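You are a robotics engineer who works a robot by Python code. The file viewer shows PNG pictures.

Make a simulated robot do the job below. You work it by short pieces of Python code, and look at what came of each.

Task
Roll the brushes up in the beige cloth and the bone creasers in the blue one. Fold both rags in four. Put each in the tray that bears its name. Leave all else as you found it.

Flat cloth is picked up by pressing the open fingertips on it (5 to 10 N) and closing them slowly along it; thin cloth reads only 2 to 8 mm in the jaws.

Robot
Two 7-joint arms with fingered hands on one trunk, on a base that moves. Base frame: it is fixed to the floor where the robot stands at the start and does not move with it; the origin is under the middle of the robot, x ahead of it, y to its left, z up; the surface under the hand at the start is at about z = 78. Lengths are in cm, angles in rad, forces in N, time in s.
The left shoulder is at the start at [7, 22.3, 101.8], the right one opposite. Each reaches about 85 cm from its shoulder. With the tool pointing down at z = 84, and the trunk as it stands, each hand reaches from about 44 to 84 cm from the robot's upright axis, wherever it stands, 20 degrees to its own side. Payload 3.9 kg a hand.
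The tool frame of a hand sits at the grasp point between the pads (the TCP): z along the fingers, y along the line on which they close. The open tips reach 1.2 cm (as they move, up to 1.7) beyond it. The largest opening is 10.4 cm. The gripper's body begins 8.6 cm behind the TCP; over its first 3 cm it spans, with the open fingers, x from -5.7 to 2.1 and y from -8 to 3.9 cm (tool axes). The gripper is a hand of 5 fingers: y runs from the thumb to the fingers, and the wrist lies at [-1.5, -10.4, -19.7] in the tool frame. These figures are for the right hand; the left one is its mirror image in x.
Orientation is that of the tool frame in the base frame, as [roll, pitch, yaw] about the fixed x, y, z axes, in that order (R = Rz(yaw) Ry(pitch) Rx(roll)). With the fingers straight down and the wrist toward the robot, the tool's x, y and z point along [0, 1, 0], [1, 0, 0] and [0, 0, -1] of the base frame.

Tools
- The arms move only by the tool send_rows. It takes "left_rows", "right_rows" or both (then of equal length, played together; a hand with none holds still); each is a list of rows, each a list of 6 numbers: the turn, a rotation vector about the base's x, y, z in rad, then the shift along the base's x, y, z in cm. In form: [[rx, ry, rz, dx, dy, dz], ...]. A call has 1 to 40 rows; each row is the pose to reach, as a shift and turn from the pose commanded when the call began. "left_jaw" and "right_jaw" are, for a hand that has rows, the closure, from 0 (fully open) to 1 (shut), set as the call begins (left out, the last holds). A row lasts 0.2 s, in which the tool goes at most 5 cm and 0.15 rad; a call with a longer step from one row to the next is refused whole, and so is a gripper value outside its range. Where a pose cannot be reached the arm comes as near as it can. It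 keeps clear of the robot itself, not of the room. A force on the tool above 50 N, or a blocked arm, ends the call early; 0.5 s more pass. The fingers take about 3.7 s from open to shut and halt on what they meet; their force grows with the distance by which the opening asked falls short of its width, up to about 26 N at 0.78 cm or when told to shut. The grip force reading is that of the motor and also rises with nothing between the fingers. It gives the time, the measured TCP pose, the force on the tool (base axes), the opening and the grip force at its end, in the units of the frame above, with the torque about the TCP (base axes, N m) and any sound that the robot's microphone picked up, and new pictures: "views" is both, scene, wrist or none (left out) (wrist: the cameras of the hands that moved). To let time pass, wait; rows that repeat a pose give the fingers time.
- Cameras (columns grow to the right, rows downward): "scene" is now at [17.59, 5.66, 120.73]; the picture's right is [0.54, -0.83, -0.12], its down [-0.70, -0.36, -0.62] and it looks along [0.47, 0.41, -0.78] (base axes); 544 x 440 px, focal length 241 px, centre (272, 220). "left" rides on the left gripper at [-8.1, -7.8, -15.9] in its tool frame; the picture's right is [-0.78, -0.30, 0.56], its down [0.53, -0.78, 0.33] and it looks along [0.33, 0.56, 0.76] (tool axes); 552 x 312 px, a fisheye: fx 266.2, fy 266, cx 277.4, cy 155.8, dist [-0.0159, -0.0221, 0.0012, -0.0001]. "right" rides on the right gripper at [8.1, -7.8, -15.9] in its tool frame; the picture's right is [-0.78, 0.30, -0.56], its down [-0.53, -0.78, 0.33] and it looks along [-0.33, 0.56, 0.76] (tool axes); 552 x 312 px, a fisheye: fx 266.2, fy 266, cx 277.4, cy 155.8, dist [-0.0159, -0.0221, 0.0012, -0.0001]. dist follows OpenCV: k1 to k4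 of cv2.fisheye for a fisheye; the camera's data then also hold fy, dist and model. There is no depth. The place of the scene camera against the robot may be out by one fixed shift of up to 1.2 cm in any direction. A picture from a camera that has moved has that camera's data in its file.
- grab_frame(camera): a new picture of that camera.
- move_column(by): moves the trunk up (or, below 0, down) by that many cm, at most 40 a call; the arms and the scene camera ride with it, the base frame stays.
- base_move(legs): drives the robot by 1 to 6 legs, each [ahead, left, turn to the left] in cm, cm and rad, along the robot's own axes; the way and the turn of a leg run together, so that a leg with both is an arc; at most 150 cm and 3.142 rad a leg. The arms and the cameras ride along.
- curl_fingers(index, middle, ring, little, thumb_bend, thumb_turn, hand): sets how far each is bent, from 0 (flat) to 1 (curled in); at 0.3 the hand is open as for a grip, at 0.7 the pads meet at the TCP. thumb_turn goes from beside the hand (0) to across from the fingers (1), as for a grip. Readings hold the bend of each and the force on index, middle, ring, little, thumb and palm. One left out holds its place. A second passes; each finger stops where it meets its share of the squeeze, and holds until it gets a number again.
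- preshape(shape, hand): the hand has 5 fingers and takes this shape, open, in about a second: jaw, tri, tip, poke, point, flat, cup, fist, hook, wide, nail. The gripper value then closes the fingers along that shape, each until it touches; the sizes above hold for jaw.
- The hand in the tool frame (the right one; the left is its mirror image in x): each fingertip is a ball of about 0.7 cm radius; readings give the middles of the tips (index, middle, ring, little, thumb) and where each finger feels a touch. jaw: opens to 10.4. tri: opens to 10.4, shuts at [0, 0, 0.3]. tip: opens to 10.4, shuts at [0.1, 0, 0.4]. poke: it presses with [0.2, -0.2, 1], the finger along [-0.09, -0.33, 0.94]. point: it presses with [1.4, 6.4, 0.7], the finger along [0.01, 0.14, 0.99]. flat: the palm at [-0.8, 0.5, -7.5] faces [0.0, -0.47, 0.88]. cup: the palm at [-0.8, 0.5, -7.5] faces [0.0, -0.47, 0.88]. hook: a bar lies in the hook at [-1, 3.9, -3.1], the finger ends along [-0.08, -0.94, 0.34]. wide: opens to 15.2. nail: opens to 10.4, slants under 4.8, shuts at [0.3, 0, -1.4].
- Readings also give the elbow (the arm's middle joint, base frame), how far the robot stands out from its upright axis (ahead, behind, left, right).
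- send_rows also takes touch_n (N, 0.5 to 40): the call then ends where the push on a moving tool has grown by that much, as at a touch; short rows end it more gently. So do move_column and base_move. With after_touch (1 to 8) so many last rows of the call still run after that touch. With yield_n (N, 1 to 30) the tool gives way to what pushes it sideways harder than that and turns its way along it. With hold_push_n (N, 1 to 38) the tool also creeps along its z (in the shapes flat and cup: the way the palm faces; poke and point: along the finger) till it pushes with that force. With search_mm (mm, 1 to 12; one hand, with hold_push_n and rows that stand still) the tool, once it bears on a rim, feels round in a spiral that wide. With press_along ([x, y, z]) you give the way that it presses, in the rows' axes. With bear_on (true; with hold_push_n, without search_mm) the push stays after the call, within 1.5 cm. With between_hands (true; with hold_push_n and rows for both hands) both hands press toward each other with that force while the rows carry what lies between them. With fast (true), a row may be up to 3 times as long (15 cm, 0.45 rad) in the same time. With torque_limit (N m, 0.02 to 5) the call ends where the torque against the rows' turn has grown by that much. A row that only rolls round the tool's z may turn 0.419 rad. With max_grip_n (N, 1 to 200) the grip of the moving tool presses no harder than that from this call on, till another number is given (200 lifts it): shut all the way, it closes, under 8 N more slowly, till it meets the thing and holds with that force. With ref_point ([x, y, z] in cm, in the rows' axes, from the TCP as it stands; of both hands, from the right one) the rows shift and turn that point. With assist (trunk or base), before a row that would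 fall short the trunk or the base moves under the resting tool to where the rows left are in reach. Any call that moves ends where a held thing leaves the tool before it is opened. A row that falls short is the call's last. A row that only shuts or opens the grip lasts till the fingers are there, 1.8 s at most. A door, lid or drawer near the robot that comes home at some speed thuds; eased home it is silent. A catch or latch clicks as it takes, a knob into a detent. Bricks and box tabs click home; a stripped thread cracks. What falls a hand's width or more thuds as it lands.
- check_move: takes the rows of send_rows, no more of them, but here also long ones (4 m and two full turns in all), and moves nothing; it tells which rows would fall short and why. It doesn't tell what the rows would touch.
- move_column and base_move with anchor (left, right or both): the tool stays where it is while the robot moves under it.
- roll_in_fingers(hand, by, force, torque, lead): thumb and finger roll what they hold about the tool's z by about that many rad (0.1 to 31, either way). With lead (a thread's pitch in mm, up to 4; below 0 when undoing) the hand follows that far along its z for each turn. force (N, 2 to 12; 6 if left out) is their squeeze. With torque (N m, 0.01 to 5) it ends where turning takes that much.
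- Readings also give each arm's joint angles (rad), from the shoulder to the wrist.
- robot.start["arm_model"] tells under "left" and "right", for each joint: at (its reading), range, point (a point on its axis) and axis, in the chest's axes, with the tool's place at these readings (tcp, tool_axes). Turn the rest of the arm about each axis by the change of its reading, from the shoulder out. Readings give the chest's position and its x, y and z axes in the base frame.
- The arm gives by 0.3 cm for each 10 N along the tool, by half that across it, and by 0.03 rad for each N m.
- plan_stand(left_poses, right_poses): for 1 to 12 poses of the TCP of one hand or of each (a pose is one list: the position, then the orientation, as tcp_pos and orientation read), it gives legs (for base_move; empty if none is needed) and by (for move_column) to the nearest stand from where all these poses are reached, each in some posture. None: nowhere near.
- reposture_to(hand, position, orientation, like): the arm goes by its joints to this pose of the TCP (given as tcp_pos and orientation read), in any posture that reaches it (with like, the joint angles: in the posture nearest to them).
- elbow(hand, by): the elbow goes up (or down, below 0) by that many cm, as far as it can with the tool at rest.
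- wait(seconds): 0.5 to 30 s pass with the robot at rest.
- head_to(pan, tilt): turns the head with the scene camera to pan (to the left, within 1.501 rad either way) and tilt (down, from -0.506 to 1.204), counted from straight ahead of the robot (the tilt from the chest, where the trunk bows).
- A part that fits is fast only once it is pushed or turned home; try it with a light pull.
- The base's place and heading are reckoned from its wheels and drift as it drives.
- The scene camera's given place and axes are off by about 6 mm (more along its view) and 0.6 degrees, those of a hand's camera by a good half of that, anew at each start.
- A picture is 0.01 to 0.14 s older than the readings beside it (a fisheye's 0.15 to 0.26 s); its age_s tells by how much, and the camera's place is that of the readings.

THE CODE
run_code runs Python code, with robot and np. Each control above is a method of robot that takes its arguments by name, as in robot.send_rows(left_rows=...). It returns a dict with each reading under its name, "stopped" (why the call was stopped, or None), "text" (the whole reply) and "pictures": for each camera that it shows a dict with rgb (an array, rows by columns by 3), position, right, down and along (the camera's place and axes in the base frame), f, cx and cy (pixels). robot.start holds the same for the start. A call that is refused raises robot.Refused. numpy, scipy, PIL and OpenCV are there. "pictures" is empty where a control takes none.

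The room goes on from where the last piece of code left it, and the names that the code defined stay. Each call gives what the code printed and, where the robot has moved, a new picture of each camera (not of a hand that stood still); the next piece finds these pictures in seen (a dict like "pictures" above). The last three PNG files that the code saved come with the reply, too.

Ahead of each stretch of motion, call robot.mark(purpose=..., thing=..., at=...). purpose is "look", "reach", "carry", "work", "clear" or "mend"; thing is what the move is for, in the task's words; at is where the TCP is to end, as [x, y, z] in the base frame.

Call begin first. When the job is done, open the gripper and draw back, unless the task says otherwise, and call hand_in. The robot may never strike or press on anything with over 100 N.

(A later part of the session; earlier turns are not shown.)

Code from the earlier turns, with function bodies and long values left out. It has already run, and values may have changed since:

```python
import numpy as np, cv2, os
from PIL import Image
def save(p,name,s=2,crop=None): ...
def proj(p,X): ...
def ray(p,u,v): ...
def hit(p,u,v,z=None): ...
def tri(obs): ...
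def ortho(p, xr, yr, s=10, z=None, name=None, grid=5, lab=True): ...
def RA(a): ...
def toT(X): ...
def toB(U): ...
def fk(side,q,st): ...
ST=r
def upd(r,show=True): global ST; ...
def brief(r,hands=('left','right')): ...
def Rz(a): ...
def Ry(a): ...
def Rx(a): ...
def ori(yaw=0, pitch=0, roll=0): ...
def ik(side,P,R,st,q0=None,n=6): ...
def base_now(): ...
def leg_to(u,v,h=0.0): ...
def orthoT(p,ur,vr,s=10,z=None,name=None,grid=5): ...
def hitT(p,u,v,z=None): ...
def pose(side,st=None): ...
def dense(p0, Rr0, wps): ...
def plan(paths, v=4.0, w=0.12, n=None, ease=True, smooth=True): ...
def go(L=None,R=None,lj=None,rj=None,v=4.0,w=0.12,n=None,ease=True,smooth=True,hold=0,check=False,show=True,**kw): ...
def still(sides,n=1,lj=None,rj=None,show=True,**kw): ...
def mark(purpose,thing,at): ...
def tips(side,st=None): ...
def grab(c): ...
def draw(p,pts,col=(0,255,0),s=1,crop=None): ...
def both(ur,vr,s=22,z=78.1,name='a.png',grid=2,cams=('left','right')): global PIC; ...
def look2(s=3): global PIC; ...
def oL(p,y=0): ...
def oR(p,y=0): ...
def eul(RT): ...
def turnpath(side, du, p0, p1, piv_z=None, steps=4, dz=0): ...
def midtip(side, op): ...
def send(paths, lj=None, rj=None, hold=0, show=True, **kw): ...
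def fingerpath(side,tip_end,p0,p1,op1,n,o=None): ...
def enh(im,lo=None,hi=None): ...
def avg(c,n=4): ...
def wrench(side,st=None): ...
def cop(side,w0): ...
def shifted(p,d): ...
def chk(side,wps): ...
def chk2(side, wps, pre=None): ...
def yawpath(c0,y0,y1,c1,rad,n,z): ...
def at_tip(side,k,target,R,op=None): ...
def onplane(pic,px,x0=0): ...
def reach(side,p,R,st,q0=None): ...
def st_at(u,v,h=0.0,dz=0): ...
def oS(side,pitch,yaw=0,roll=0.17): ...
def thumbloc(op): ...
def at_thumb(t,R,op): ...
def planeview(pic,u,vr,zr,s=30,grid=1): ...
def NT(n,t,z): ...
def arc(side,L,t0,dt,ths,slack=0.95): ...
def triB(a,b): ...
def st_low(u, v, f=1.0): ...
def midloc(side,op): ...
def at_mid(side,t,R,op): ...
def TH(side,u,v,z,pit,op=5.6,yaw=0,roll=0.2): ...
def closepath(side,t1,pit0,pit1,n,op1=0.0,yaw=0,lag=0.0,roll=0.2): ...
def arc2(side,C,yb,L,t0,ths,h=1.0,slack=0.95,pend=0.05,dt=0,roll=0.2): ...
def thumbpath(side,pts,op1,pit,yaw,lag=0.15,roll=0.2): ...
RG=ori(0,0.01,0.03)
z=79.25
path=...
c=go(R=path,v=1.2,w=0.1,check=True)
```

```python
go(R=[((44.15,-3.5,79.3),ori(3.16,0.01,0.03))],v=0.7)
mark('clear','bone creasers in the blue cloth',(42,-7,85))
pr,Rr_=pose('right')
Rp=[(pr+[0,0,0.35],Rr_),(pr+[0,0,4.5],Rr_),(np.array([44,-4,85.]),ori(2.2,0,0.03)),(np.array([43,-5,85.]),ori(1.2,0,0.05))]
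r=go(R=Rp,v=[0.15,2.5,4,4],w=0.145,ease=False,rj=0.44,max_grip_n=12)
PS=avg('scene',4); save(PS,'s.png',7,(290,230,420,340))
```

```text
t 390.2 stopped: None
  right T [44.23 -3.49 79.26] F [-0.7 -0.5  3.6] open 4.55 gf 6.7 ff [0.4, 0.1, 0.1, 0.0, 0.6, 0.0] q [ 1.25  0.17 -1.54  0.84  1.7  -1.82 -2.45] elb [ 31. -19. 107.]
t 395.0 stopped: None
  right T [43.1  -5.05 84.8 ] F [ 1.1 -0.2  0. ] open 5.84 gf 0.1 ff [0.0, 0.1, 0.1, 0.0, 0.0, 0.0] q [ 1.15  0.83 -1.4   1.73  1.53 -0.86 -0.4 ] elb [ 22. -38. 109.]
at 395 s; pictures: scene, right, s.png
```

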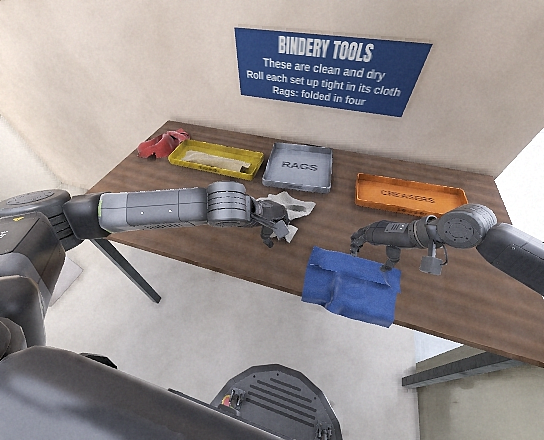

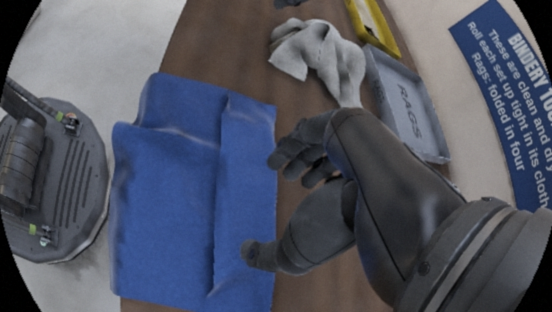

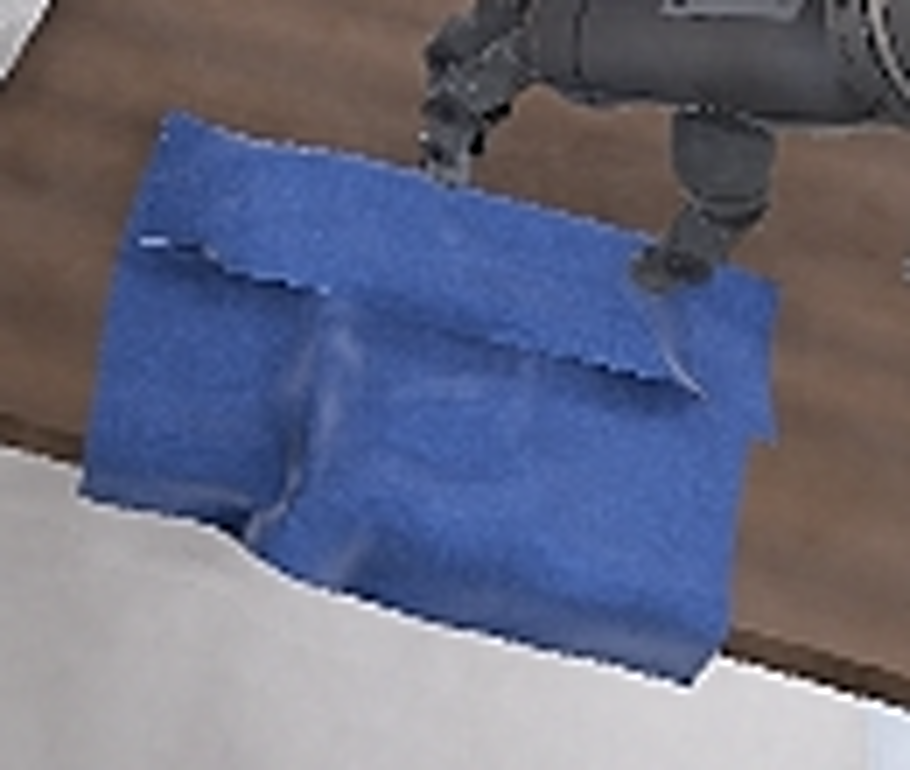

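```python
mark('reach','blue cloth',(31.4,-10,77))
r=robot.elbow(hand='right',by=-12); upd(r)
Lp=[(np.array([35,13,85.]),oS('left',-0.35,-0.2,0.2)),TH('left',28.3,6.5,76.0,-0.85,roll=0.27),TH('left',29.6,6.0,73.8,-1.05,roll=0.27)]
Rp=[(np.array([36,-9,85.]),oS('right',-0.25,0.55,0.15)),TH('right',28.3,-10.5,76.0,-0.85,roll=0.27,yaw=0.1),TH('right',29.6,-10,73.8,-1.05,roll=0.27)]
c=go(L=Lp,R=Rp,v=[4,3.5,1.8],w=0.14,check=True)
if 'every row' in c['text']:
    r=go(L=Lp,R=Rp,v=[4,3.5,1.8],w=0.14,lj=0.46,rj=0.46)
    print(tips('left').round(2));print(tips('right').round(2))
    PL=avg('left',3);PR=avg('right',3);PS=avg('scene',4);QS=shifted(PS,[0.9,1.5,0])
    Image.fromarray(np.vstack([planeview(PL,31.5,(-20,16),(71,83)),planeview(PR,31.5,(-20,16),(71,83)),orthoT(QS,(26,38),(-20,16),30,z=75.5,grid=1)])).save('a.png')
```

```text
t 396.6 stopped: None
  left T [41.13 18.95 86.97] F [0.1 0.3 0.2] open 2.84 gf 0.2 ff [0.0, 0.1, 0.0, 0.1, 0.0, 0.0] q [ 1.01  0.85 -1.3   2.12  0.67 -1.15  1.04] elb [ 19.  53. 106.]
  right T [43.12 -5.02 84.83] F [ 0.7 -0.9  0.1] open 5.84 gf 0.1 ff [0.1, 0.1, 0.1, 0.1, 0.0, 0.1] q [ 0.64  0.58 -0.63  1.73  1.19 -1.35 -0.51] elb [ 18. -32.  97.]
14 rows: every row is in reach
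left fingertips at the last pose, as now bent (base frame): [[30.3, 12.6, 78.8], [30.3, 14.3, 78.6], [30.0, 16.0, 78.6], [29.1, 17.6, 79.3], [28.1, 12.7, 75.0]]
right fingertips at the last pose, as now bent (base frame): [[34.3, -1.7, 80.1], [35.1, -3.2, 79.9], [35.6, -4.9, 79.9], [35.4, -6.7, 80.4], [31.0, -3.1, 73.7]]
t 400.6 stopped: None
  left T [31.15  6.1  77.05] F [-0.6  0.2  0.5] open 5.58 gf 0.1 ff [0.0, 0.0, 0.0, 0.1, 0.1, 0.0] q [ 0.28  0.42 -1.59  1.65 -1.54 -1.35  2.08] elb [ 7. 41. 89.]
  right T [ 30.92 -10.1   77.12] F [ 1.2  0.1 -0.3] open 5.58 gf 0.1 ff [0.0, 0.0, 0.0, 0.0, 0.1, 0.0] q [-0.55  0.34 -0.27  1.79  0.4   0.58 -0.1 ] elb [-15. -26.  92.]
[[33.07  5.38 79.9 ]
 [33.43  7.02 79.75]
 [33.53  8.73 79.67]
 [33.02 10.52 80.35]
 [29.59  6.06 73.78]]
[[ 32.84  -9.42  80.07]
 [ 33.25 -11.12  79.86]
 [ 33.32 -12.84  79.88]
 [ 32.76 -14.53  80.37]
 [ 29.34 -10.13  73.89]]
at 401 s; pictures: scene, right, left, a.png
```

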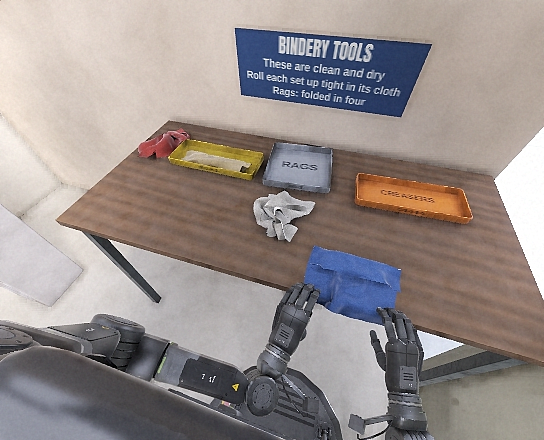

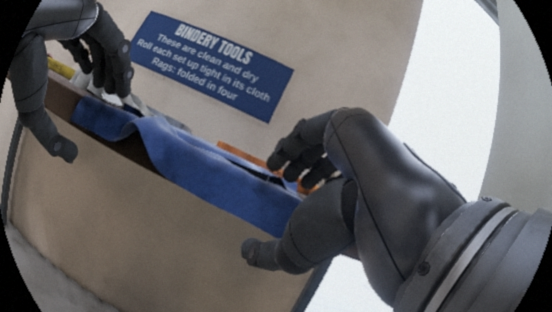

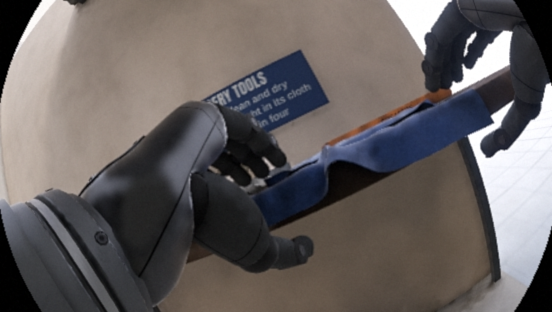

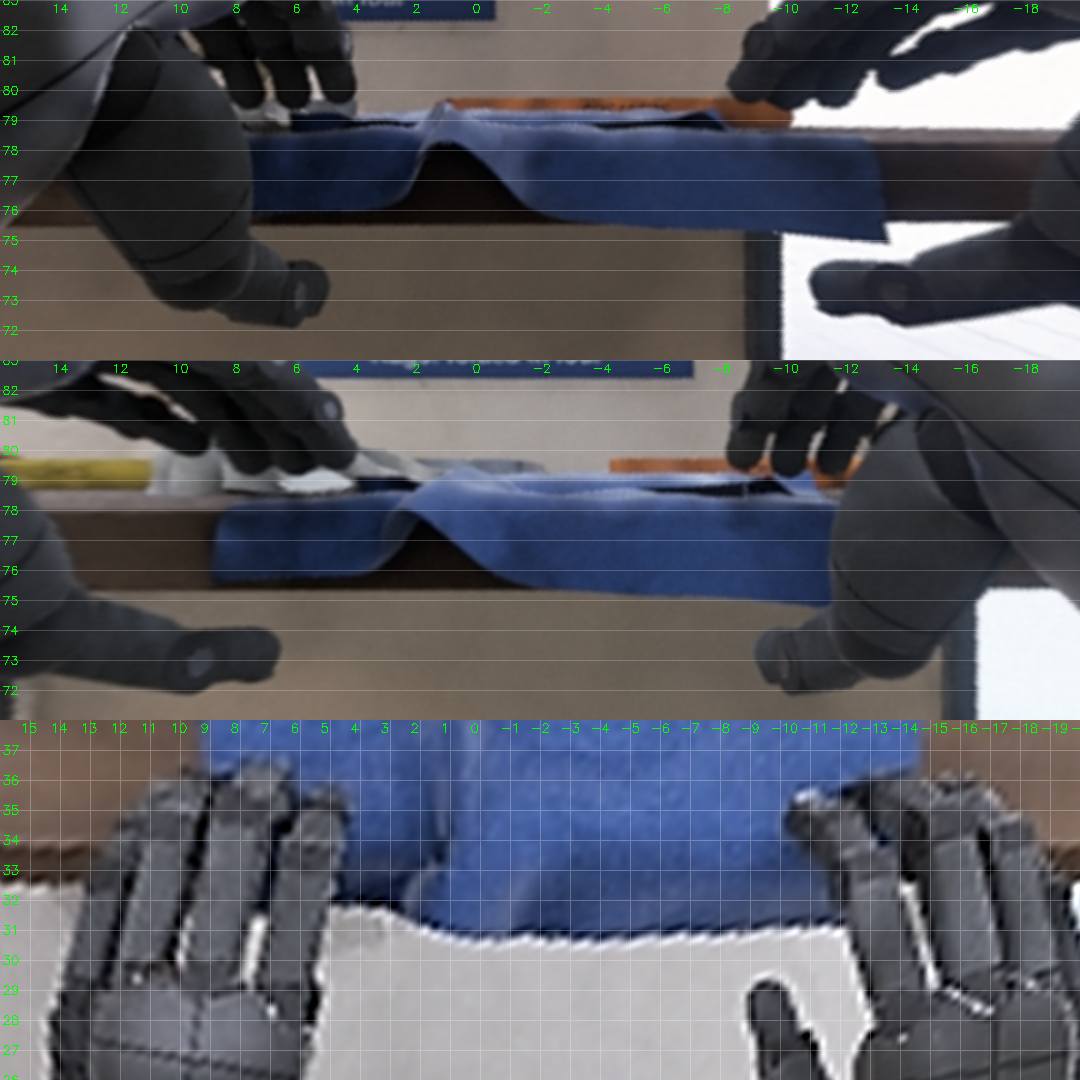

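```python
Lp=[TH('left',31.68,5.9,74.2,-1.15,roll=0.27),TH('left',31.68,5.9,76.9,-1.15,roll=0.27)]
Rp=[TH('right',31.65,-10,73.8,-1.15,roll=0.27),TH('right',31.65,-10,76.7,-1.15,roll=0.27)]
r=go(L=Lp,R=Rp,v=[0.8,0.7],touch_n=5)
print(tips('left').round(2));print(tips('right').round(2))
look2(2.5)
```

```text
t 404.0 stopped: None
  left T [32.84  6.   80.23] F [-0.7  0.2  0.4] open 5.58 gf 0.0 ff [0.1, 0.0, 0.0, 0.0, 0.1, 0.0] q [ 0.33  0.42 -1.59  1.67 -1.59 -1.37  2.06] elb [ 9. 41. 89.]
  right T [33.03 -9.99 80.06] F [ 1.2  0.4 -1. ] open 5.58 gf 0.0 ff [0.1, 0.1, 0.0, 0.1, 0.0, 0.0] q [-0.5   0.35 -0.27  1.8   0.38  0.62 -0.1 ] elb [-14. -26.  91.]
[[34.47  5.29 83.26]
 [34.84  6.94 83.13]
 [34.95  8.64 83.06]
 [34.37 10.44 83.68]
 [31.59  5.96 76.82]]
[[ 34.64  -9.29  83.18]
 [ 35.08 -11.    83.02]
 [ 35.15 -12.71  83.06]
 [ 34.55 -14.4   83.5 ]
 [ 31.78 -10.05  76.69]]
at 404 s; pictures: scene, right, left, b.png
```

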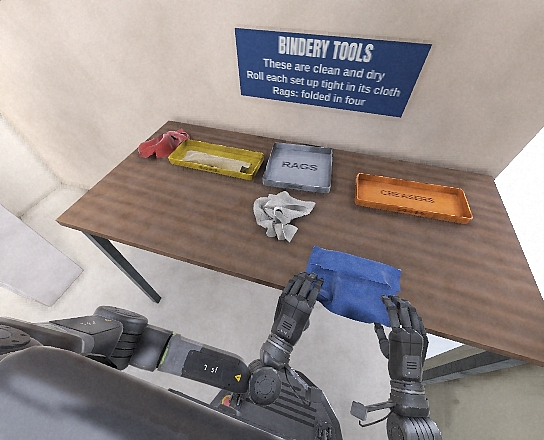

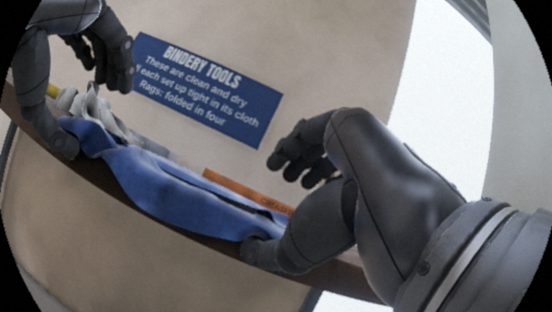

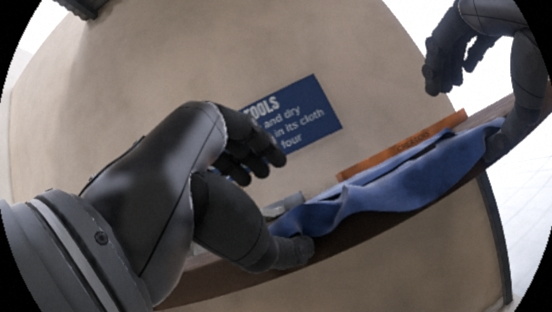

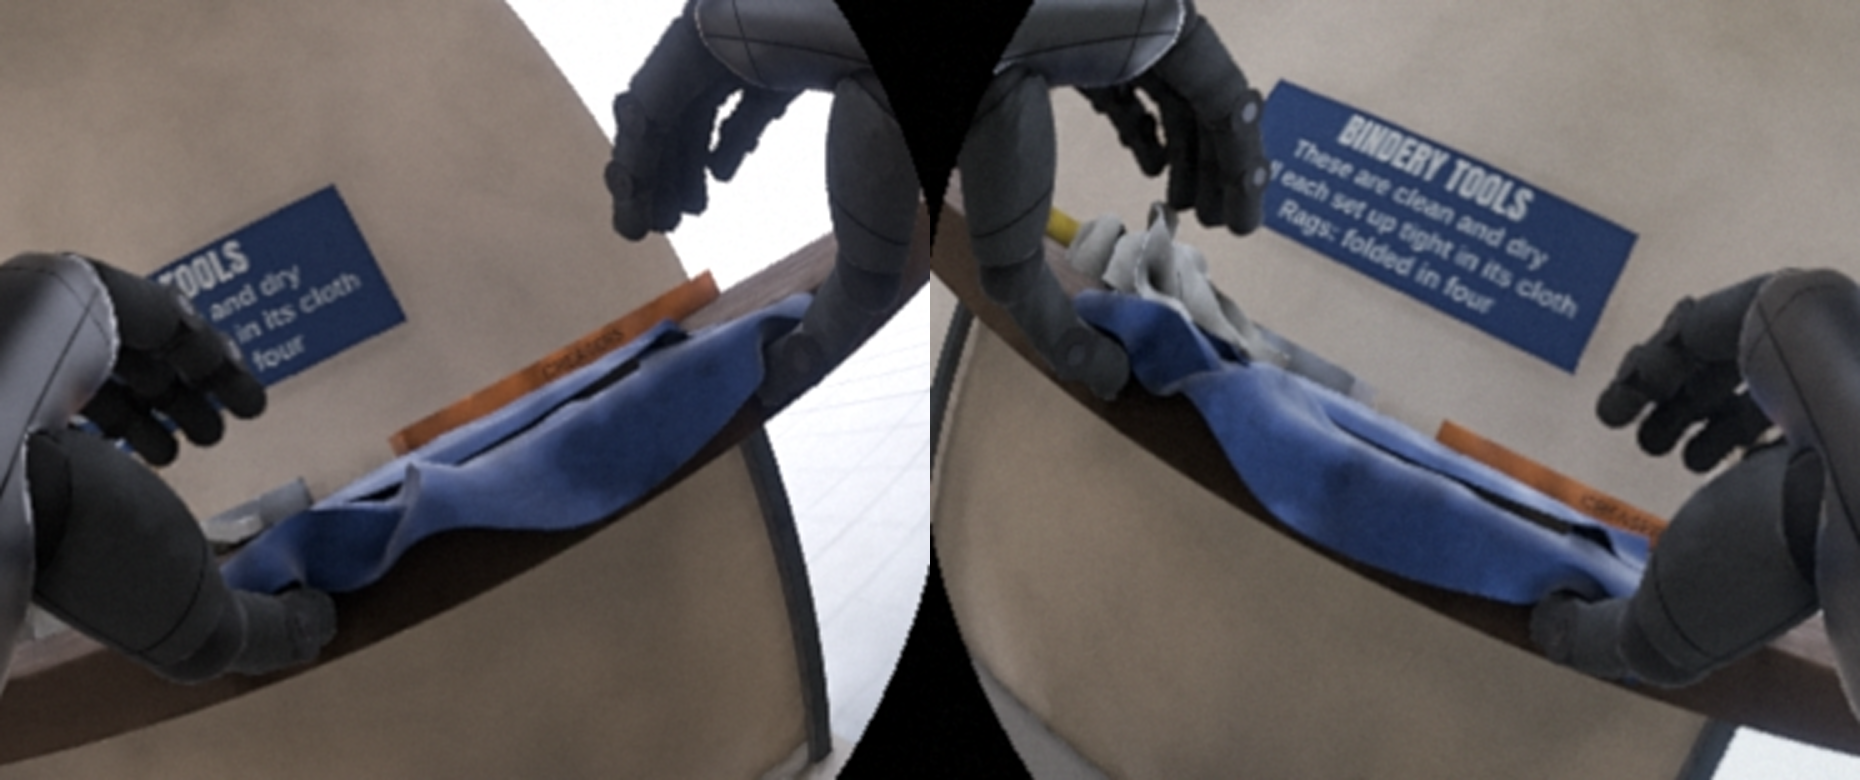

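```python
send({'left':closepath('left',(31.7,5.9,78.3),-1.15,-1.15,11,roll=0.27),'right':closepath('right',(31.6,-10,78.2),-1.15,-1.15,11,roll=0.27)},lj=1,rj=1,hold=1,max_grip_n=12)
print(tips('left').round(2));print(tips('right').round(2))
look2(2.5)
PS=avg('scene',5);QS=shifted(PS,[0.9,1.5,0])
Image.fromarray(np.vstack([orthoT(QS,(28,52),(-22,16),24,z=z,grid=2) for z in (79.2,)])).save('a.png')
```

```text
t 407.0 stopped: None
  left T [31.8   5.93 79.14] F [-0.4  0.1  0.5] open 0.0 gf 11.5 ff [0.0, 0.0, 0.0, 0.0, 0.0, 0.0] q [ 0.3   0.41 -1.6   1.64 -1.61 -1.38  2.08] elb [ 8. 41. 89.]
  right T [ 31.65 -10.11  78.97] F [0.7 0.4 0.5] open 0.0 gf 12.1 ff [0.1, 0.1, 0.0, 0.0, 0.0, 0.0] q [-0.52  0.35 -0.28  1.77  0.37  0.68 -0.09] elb [-15. -26.  91.]
[[32.24  5.08 79.47]
 [32.47  6.87 78.89]
 [32.45  8.57 78.76]
 [31.77 10.36 79.34]
 [31.87  5.9  78.29]]
[[ 32.02  -9.39  79.26]
 [ 32.43 -11.    78.77]
 [ 32.42 -12.79  78.65]
 [ 31.7  -14.61  79.13]
 [ 31.64 -10.09  78.22]]
at 407 s; pictures: scene, right, left, b.png, a.png
```

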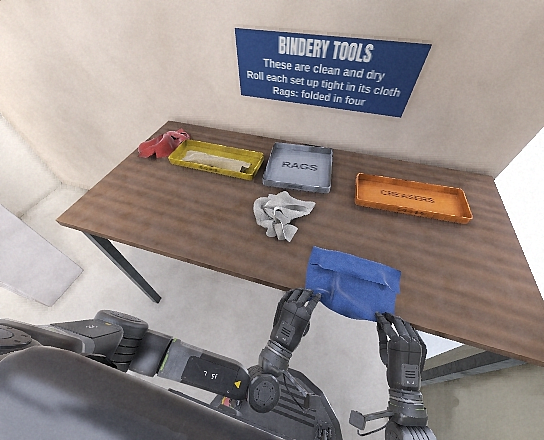

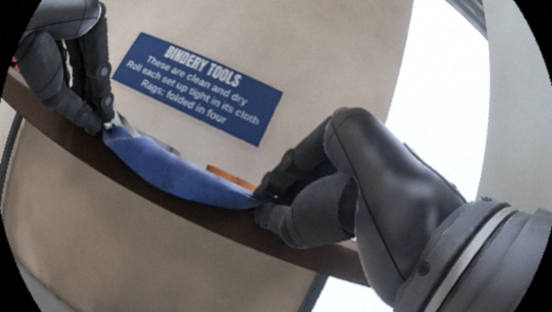

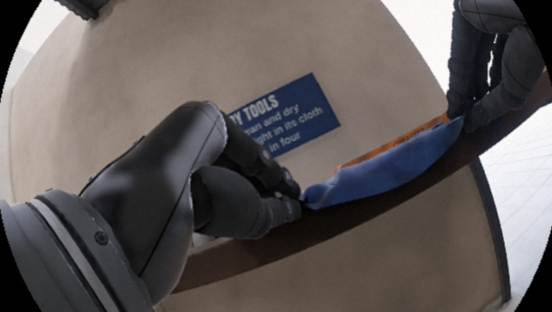

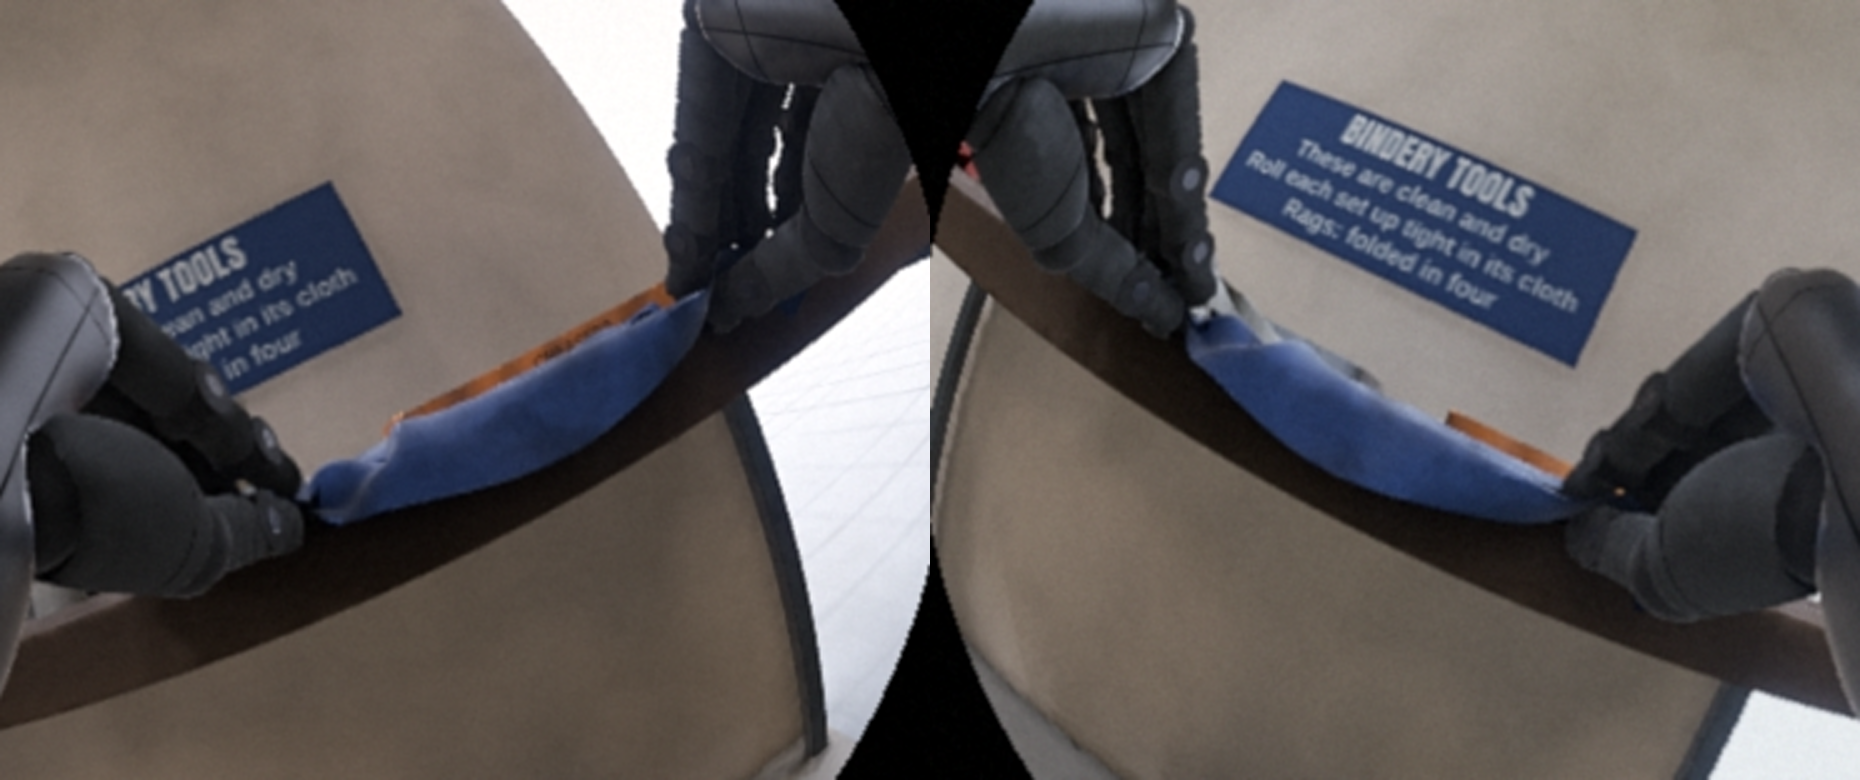

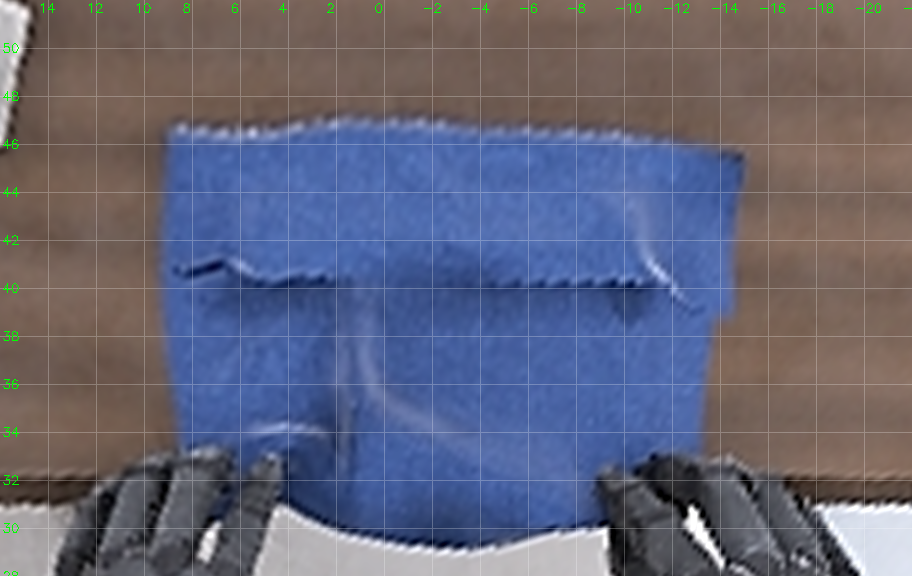

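```python
def arc3(side,C,yb,L,t0,dt,ths,h=1.2,slack=0.96,roll=(0.27,0.2)):
    nb=np.array([np.cos(yb),np.sin(yb)]); tb=np.array([-np.sin(yb),np.cos(yb)]); out=[]
    for th in ths:
        a=np.radians(th); r=slack*L; f=min(1,th/70)
        if th<=90: n=-r*np.cos(a)+0.1*(th/90)**2; z=78.2+r*np.sin(a)+0.5*(1-th/90)
        else: n=0.1-(r-h)*np.cos(a); z=78.2+h+(r-h)*np.sin(a)
        pit=np.interp(th,[0,90,160],[-1.15,-0.35,0.0]); R=oS(side,pit,yb*f,roll[0]+(roll[1]-roll[0])*f)
        out.append((np.r_[np.array(C)+n*nb+(t0+dt*f)*tb,z]-R@np.array([0,0,0.3]),R))
    return out
ths=[20,40,60,80,100,120,140]
C=(41.6,-2.6)
Lp=arc3('left',C,-0.03,9.8,8.2,0.6,ths); Rp=arc3('right',C,-0.03,9.4,-7.8,-1.2,ths)
for a,b in zip(Lp,Rp): print(a[0].round(1),b[0].round(1))
c=go(L=Lp,R=Rp,v=2,w=0.11,check=True)
if 'every row' in c['text']:
    mark('work','blue cloth',Rp[-1][0])
    go(L=Lp,R=Rp,v=2,w=0.11)
    look2(2.5); both((32,58),(-20,14),20,79.3)
```

```text
[32.8  6.1 82. ] [ 32.6 -10.6  81.8]
[34.5  6.2 84.7] [ 34.2 -10.9  84.5]
[37.   6.3 86.8] [ 36.7 -11.3  86.4]
[40.2  6.3 87.8] [ 39.7 -11.6  87.4]
[43.3  6.2 87.8] [ 42.7 -11.7  87.4]
[46.   6.1 86.8] [ 45.3 -11.8  86.5]
[48.2  6.1 85. ] [ 47.4 -11.8  84.7]
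14 rows: every row is in reach
left fingertips at the last pose, as now bent (base frame): [[46.2, 16.0, 84.7], [45.5, 17.8, 84.3], [45.0, 19.5, 84.4], [44.9, 21.2, 85.3], [44.9, 16.6, 84.5]]
right fingertips at the last pose, as now bent (base frame): [[49.2, -0.1, 84.5], [49.2, -1.8, 84.0], [49.5, -3.5, 84.1], [49.9, -5.2, 85.1], [48.2, -1.0, 84.3]]
t 410.3 stopped: None
  left T [48.37  5.94 85.09] F [-0.1 -2.6  0.6] open 0.0 gf 12.0 ff [0.0, 0.1, 0.0, 0.0, 0.0, 0.0] q [ 0.77  0.31 -1.03  1.76  0.25 -1.32  1.12] elb [22. 38. 96.]
  right T [ 47.65 -11.79  84.8 ] F [ 0.6  2.2 -0.7] open 0.0 gf 12.1 ff [0.0, 0.0, 0.0, 0.1, 0.0, 0.0] q [ 0.26  0.24 -0.13  1.96  0.28 -1.37  0.33] elb [  9. -23.  88.]
at 410 s; pictures: scene, right, left, b.png, a.png
```

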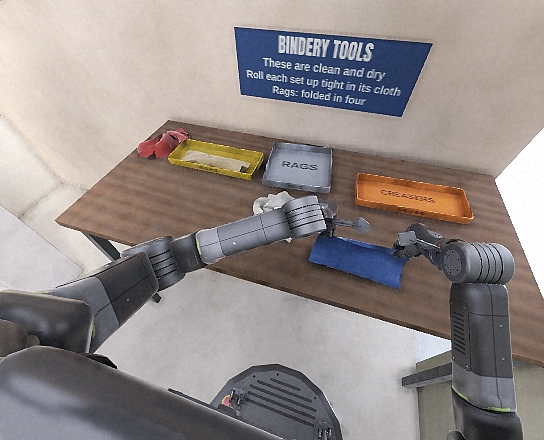

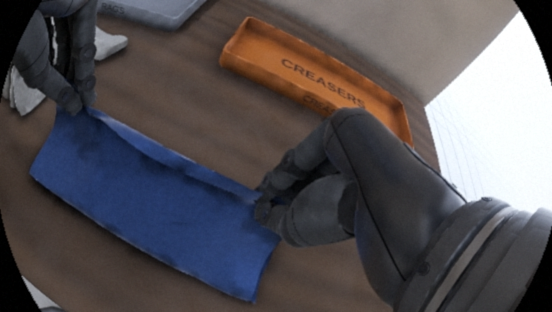

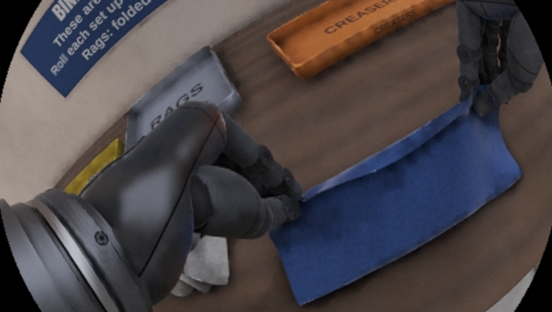

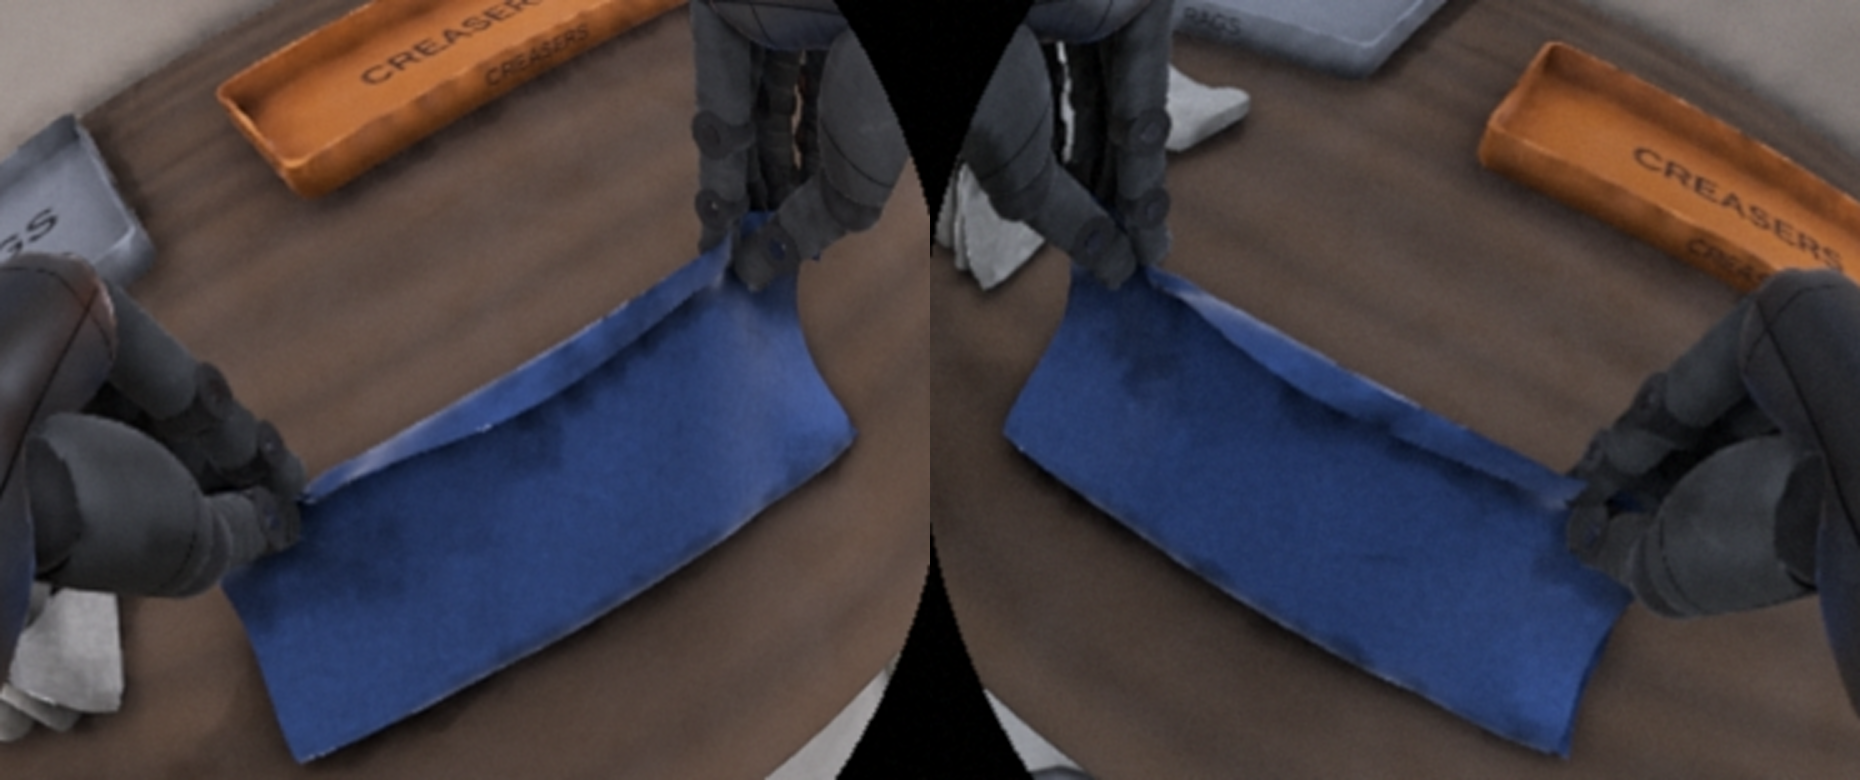

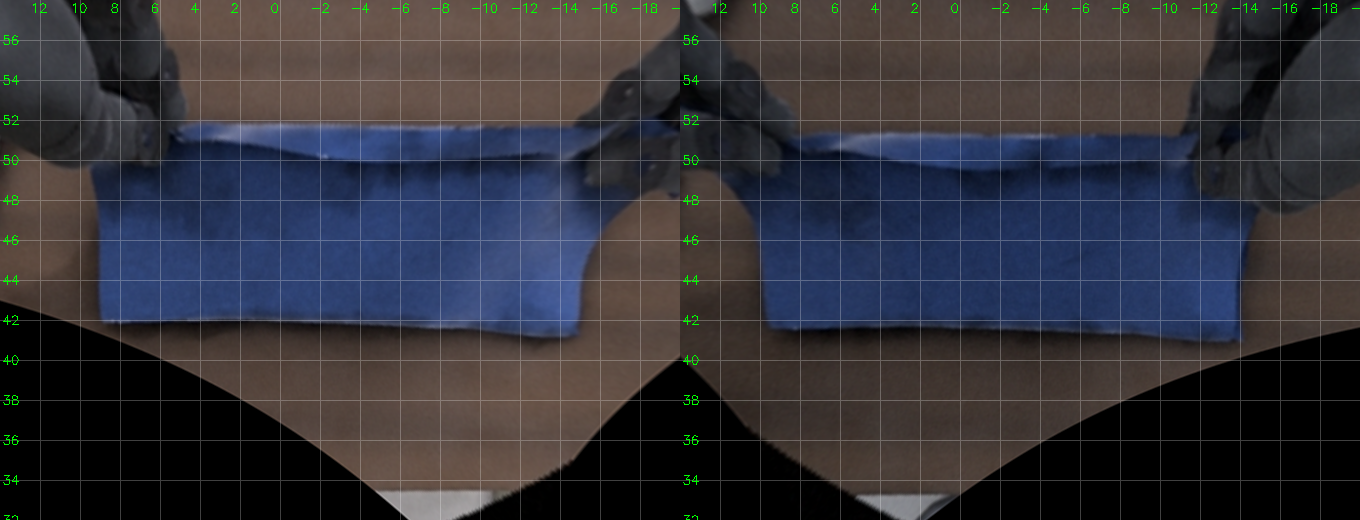

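```python
RLe=oS('left',0.0,-0.03,0.2);RRe=oS('right',0.0,-0.03,0.2)
go(L=[(np.array([49.5,5.8,82.8]),RLe),(np.array([49.7,5.75,80.3]),RLe)],R=[(np.array([48.7,-11.7,82.6]),RRe),(np.array([48.9,-11.65,80.3]),RRe)],v=1.3)
tl=tips('left')[4]; tr4=tips('right')[4]
pit=np.linspace(-0.02,-0.2,9)
dd=((0,0),(0,0),(0.2,-0.2),(0.7,-0.4),(1.3,-0.6),(1.9,-0.7),(2.5,-0.75),(3.1,-0.75),(3.6,-0.75))
send({'left':thumbpath('left',[tl+[a,0,b] for a,b in dd],2.9,pit,-0.03),'right':thumbpath('right',[tr4+[a,0,b] for a,b in dd],2.9,pit,-0.03)},lj=0.72,rj=0.72)
pl,Rl=pose('left'); pr,Rr_=pose('right')
G=np.array([44.3,-2.0,82.2]); RG=ori(-0.03,0,0.03)
mark('reach','roll of bone creasers',G-[0,0,3])
Lp=[(pl+[0,0,3.5],Rl),(np.array([51,14,88]),ori(-0.2,0,-0.1)),(np.array([49,19,89.]),ori(-0.4,0,-0.1))]
Rp=[(pr+[0,0,3],Rr_),(G+[2.5,-2.5,1.5],ori(0,0,0.08)),(G,RG)]
r=go(L=Lp,R=Rp,rj=0.41,v=[2.5,4,2.2])
print(tips('right').round(2))
look2(2.5); both((32,58),(-20,14),20,79.2,grid=2)
```

```text
t 412.0 stopped: None
  left T [49.69  5.89 80.12] F [-0.  -1.5  0.9] open 0.0 gf 12.0 ff [0.0, 0.0, 0.0, 0.1, 0.0, 0.0] q [ 0.75  0.26 -1.03  1.58  0.29 -1.24  1.08] elb [22. 36. 95.]
  right T [ 48.84 -11.71  80.14] F [ 0.5  0.8 -0.2] open 0.0 gf 11.9 ff [0.0, 0.0, 0.1, 0.1, 0.0, 0.0] q [ 0.3   0.22 -0.15  1.78  0.29 -1.33  0.32] elb [ 10. -22.  88.]
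t 415.1 stopped: None
  left T [54.58  5.87 79.82] F [ 0.1 -0.   0.3] open 3.04 gf 0.0 ff [0.1, 0.1, 0.1, 0.1, 0.1, 0.0] q [ 0.76  0.24 -1.05  1.46  0.12 -1.03  1.12] elb [22. 36. 95.]
  right T [ 53.82 -11.74  79.88] F [ 0.7 -0.4  0.1] open 3.0 gf 0.1 ff [0.0, 0.1, 0.0, 0.0, 0.1, 0.0] q [ 0.31  0.21 -0.16  1.67  0.24 -1.04  0.26] elb [ 11. -22.  88.]
t 418.2 stopped: None
  left T [49.03 19.01 88.98] F [ 0.2 -0.3  0.4] open 3.04 gf 0.0 ff [0.0, 0.0, 0.0, 0.0, 0.0, 0.0] q [ 0.89  0.67 -0.94  1.82  0.81 -1.2   0.56] elb [ 21.  48. 102.]
  right T [44.31 -2.06 82.25] F [ 0.4 -0.6 -0.2] open 6.01 gf 0.0 ff [0.0, 0.1, 0.0, 0.0, 0.0, 0.0] q [ 0.38  0.23 -0.58  1.93  0.02 -1.55  0.67] elb [ 13. -22.  89.]
[[48.06 -1.51 81.84]
 [48.09 -3.24 81.84]
 [48.01 -4.95 82.1 ]
 [48.11 -6.37 83.25]
 [40.34 -1.97 81.95]]
at 418 s; pictures: scene, right, left, b.png, a.png
```

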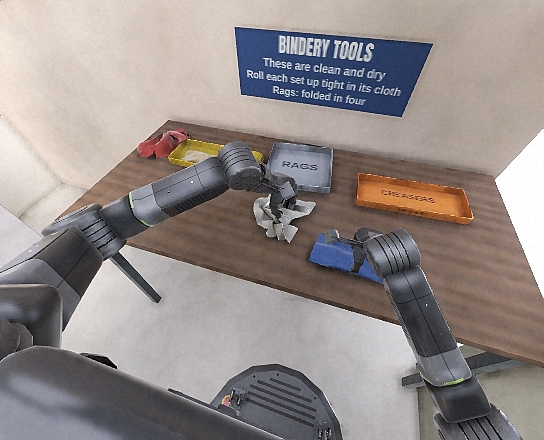

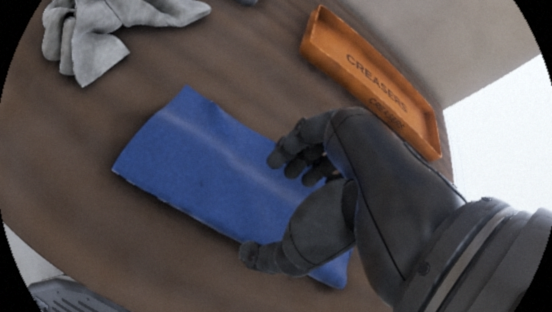

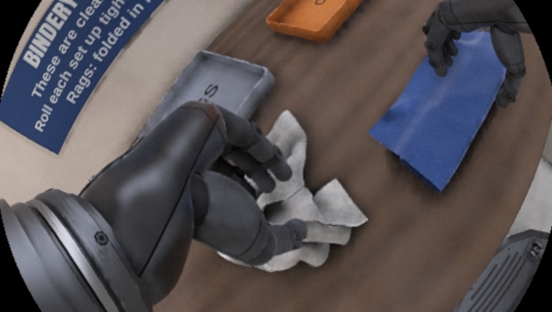

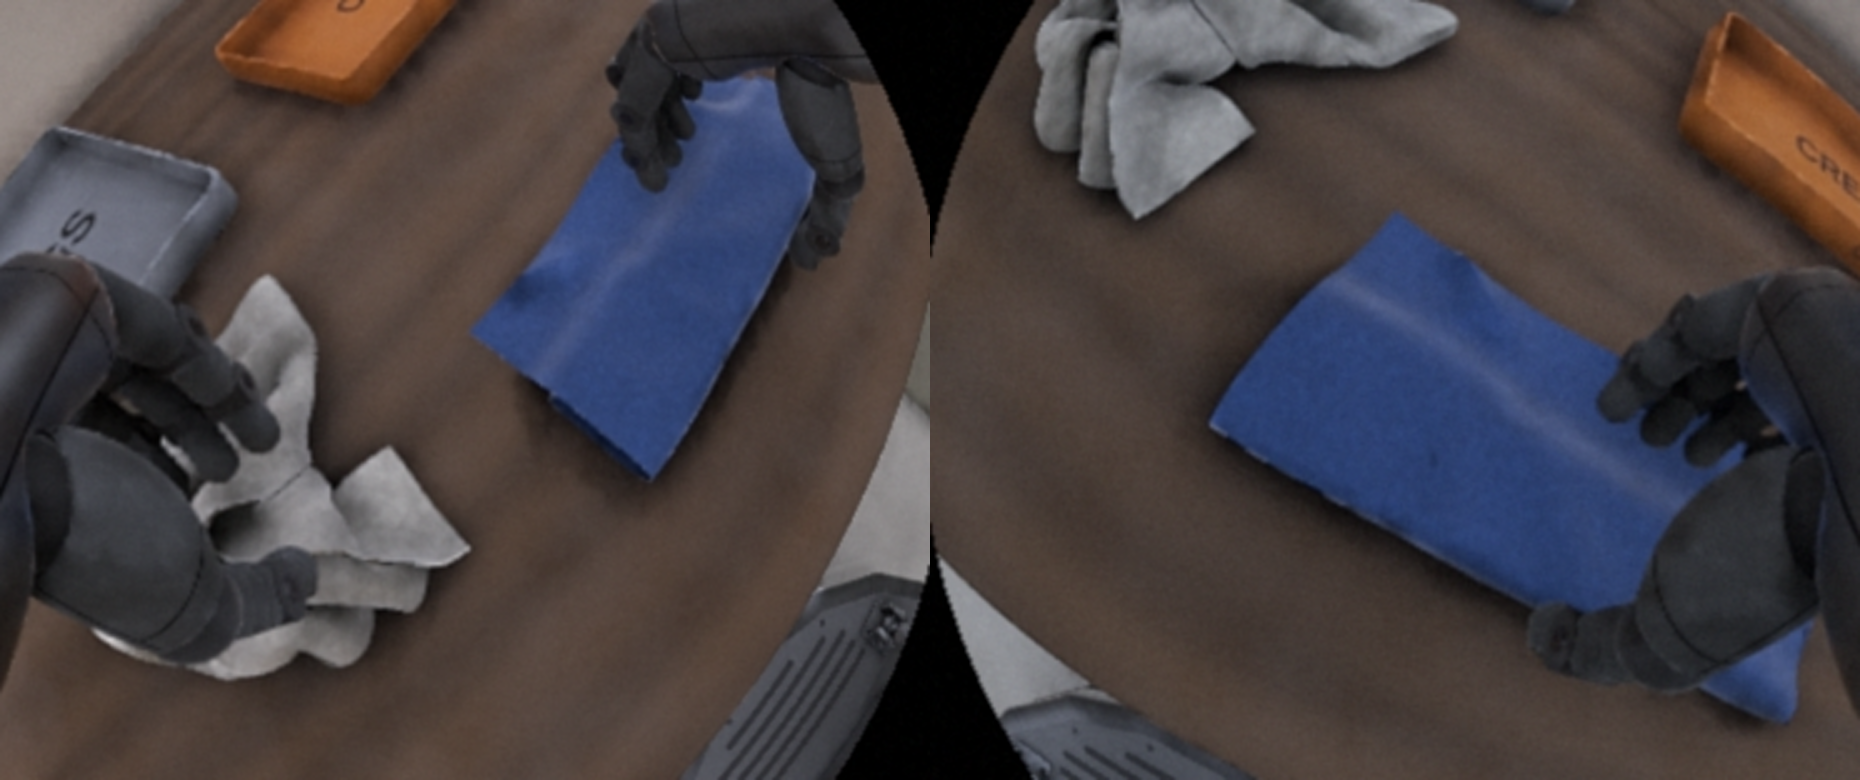

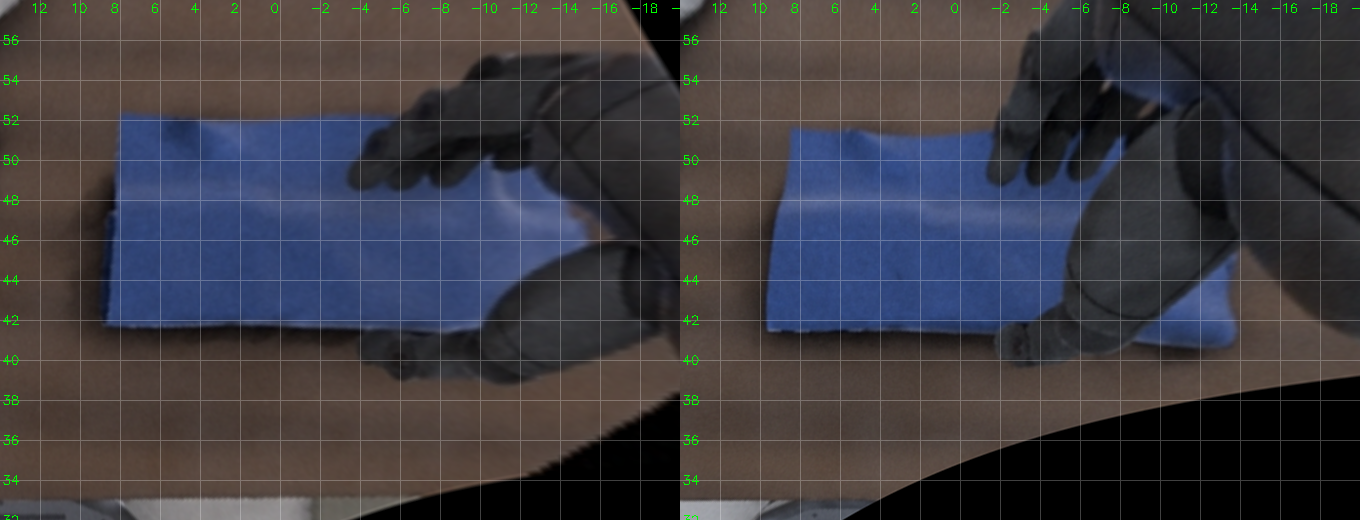

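```python
G2=np.array([44.35,-2.0,79.12])
go(R=[(G2+[0,0,1.5],RG),(G2,RG)],v=[1.0,0.5],touch_n=3.5)
still(['right'],6,rj=0.75,max_grip_n=8)
print(tips('right').round(2),[l for l in ST['text'].split('\n') if 'right_touch' in l])
mark('carry','roll of bone creasers',(76,-17.5,79.6))
pr,Rr_=pose('right')
go(R=[(pr+[0.3,0,1.2],Rr_),(pr+[1.8,0,3.5],Rr_)],v=[0.5,0.9])
print(tips('right').round(2),[l for l in ST['text'].split('\n') if 'right_touch' in l])
look2(2.5)
```

```text
t 420.0 stopped: None
  right T [44.38 -1.96 79.24] F [ 0.7 -0.3  3.2] open 6.01 gf 0.1 ff [0.0, 0.1, 0.1, 0.0, 0.0, 0.0] q [ 0.34  0.23 -0.6   1.87 -0.01 -1.46  0.69] elb [ 12. -22.  89.]
t 422.0 stopped: None
  right T [44.38 -1.96 79.24] F [ 0.8 -0.7  3.4] open 4.65 gf 8.2 ff [0.1, 0.0, 0.0, 0.0, 0.1, 0.1] q [ 0.34  0.23 -0.6   1.87 -0.01 -1.46  0.69] elb [ 12. -22.  89.]
[[47.46 -1.45 78.88]
 [47.3  -3.1  78.78]
 [47.02 -4.86 79.03]
 [46.84 -6.38 80.26]
 [41.11 -1.85 78.93]] []
t 423.7 stopped: stopped in row 7 (right hand): the held thing left the tool; the commanded pose is now the measured one
  right T [46.09 -1.94 82.54] F [ 0.5 -0.7 -0.3] open 3.04 gf 0.3 ff [0.1, 0.0, 0.0, 0.0, 0.0, 0.1] q [ 0.42  0.2  -0.57  1.87  0.03 -1.54  0.65] elb [ 14. -21.  90.]
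[[48.16 -1.41 82.17]
 [48.47 -3.07 82.13]
 [48.16 -4.75 82.37]
 [48.07 -6.18 83.5 ]
 [43.87 -1.85 82.28]] []
at 424 s; pictures: scene, right, b.png
```

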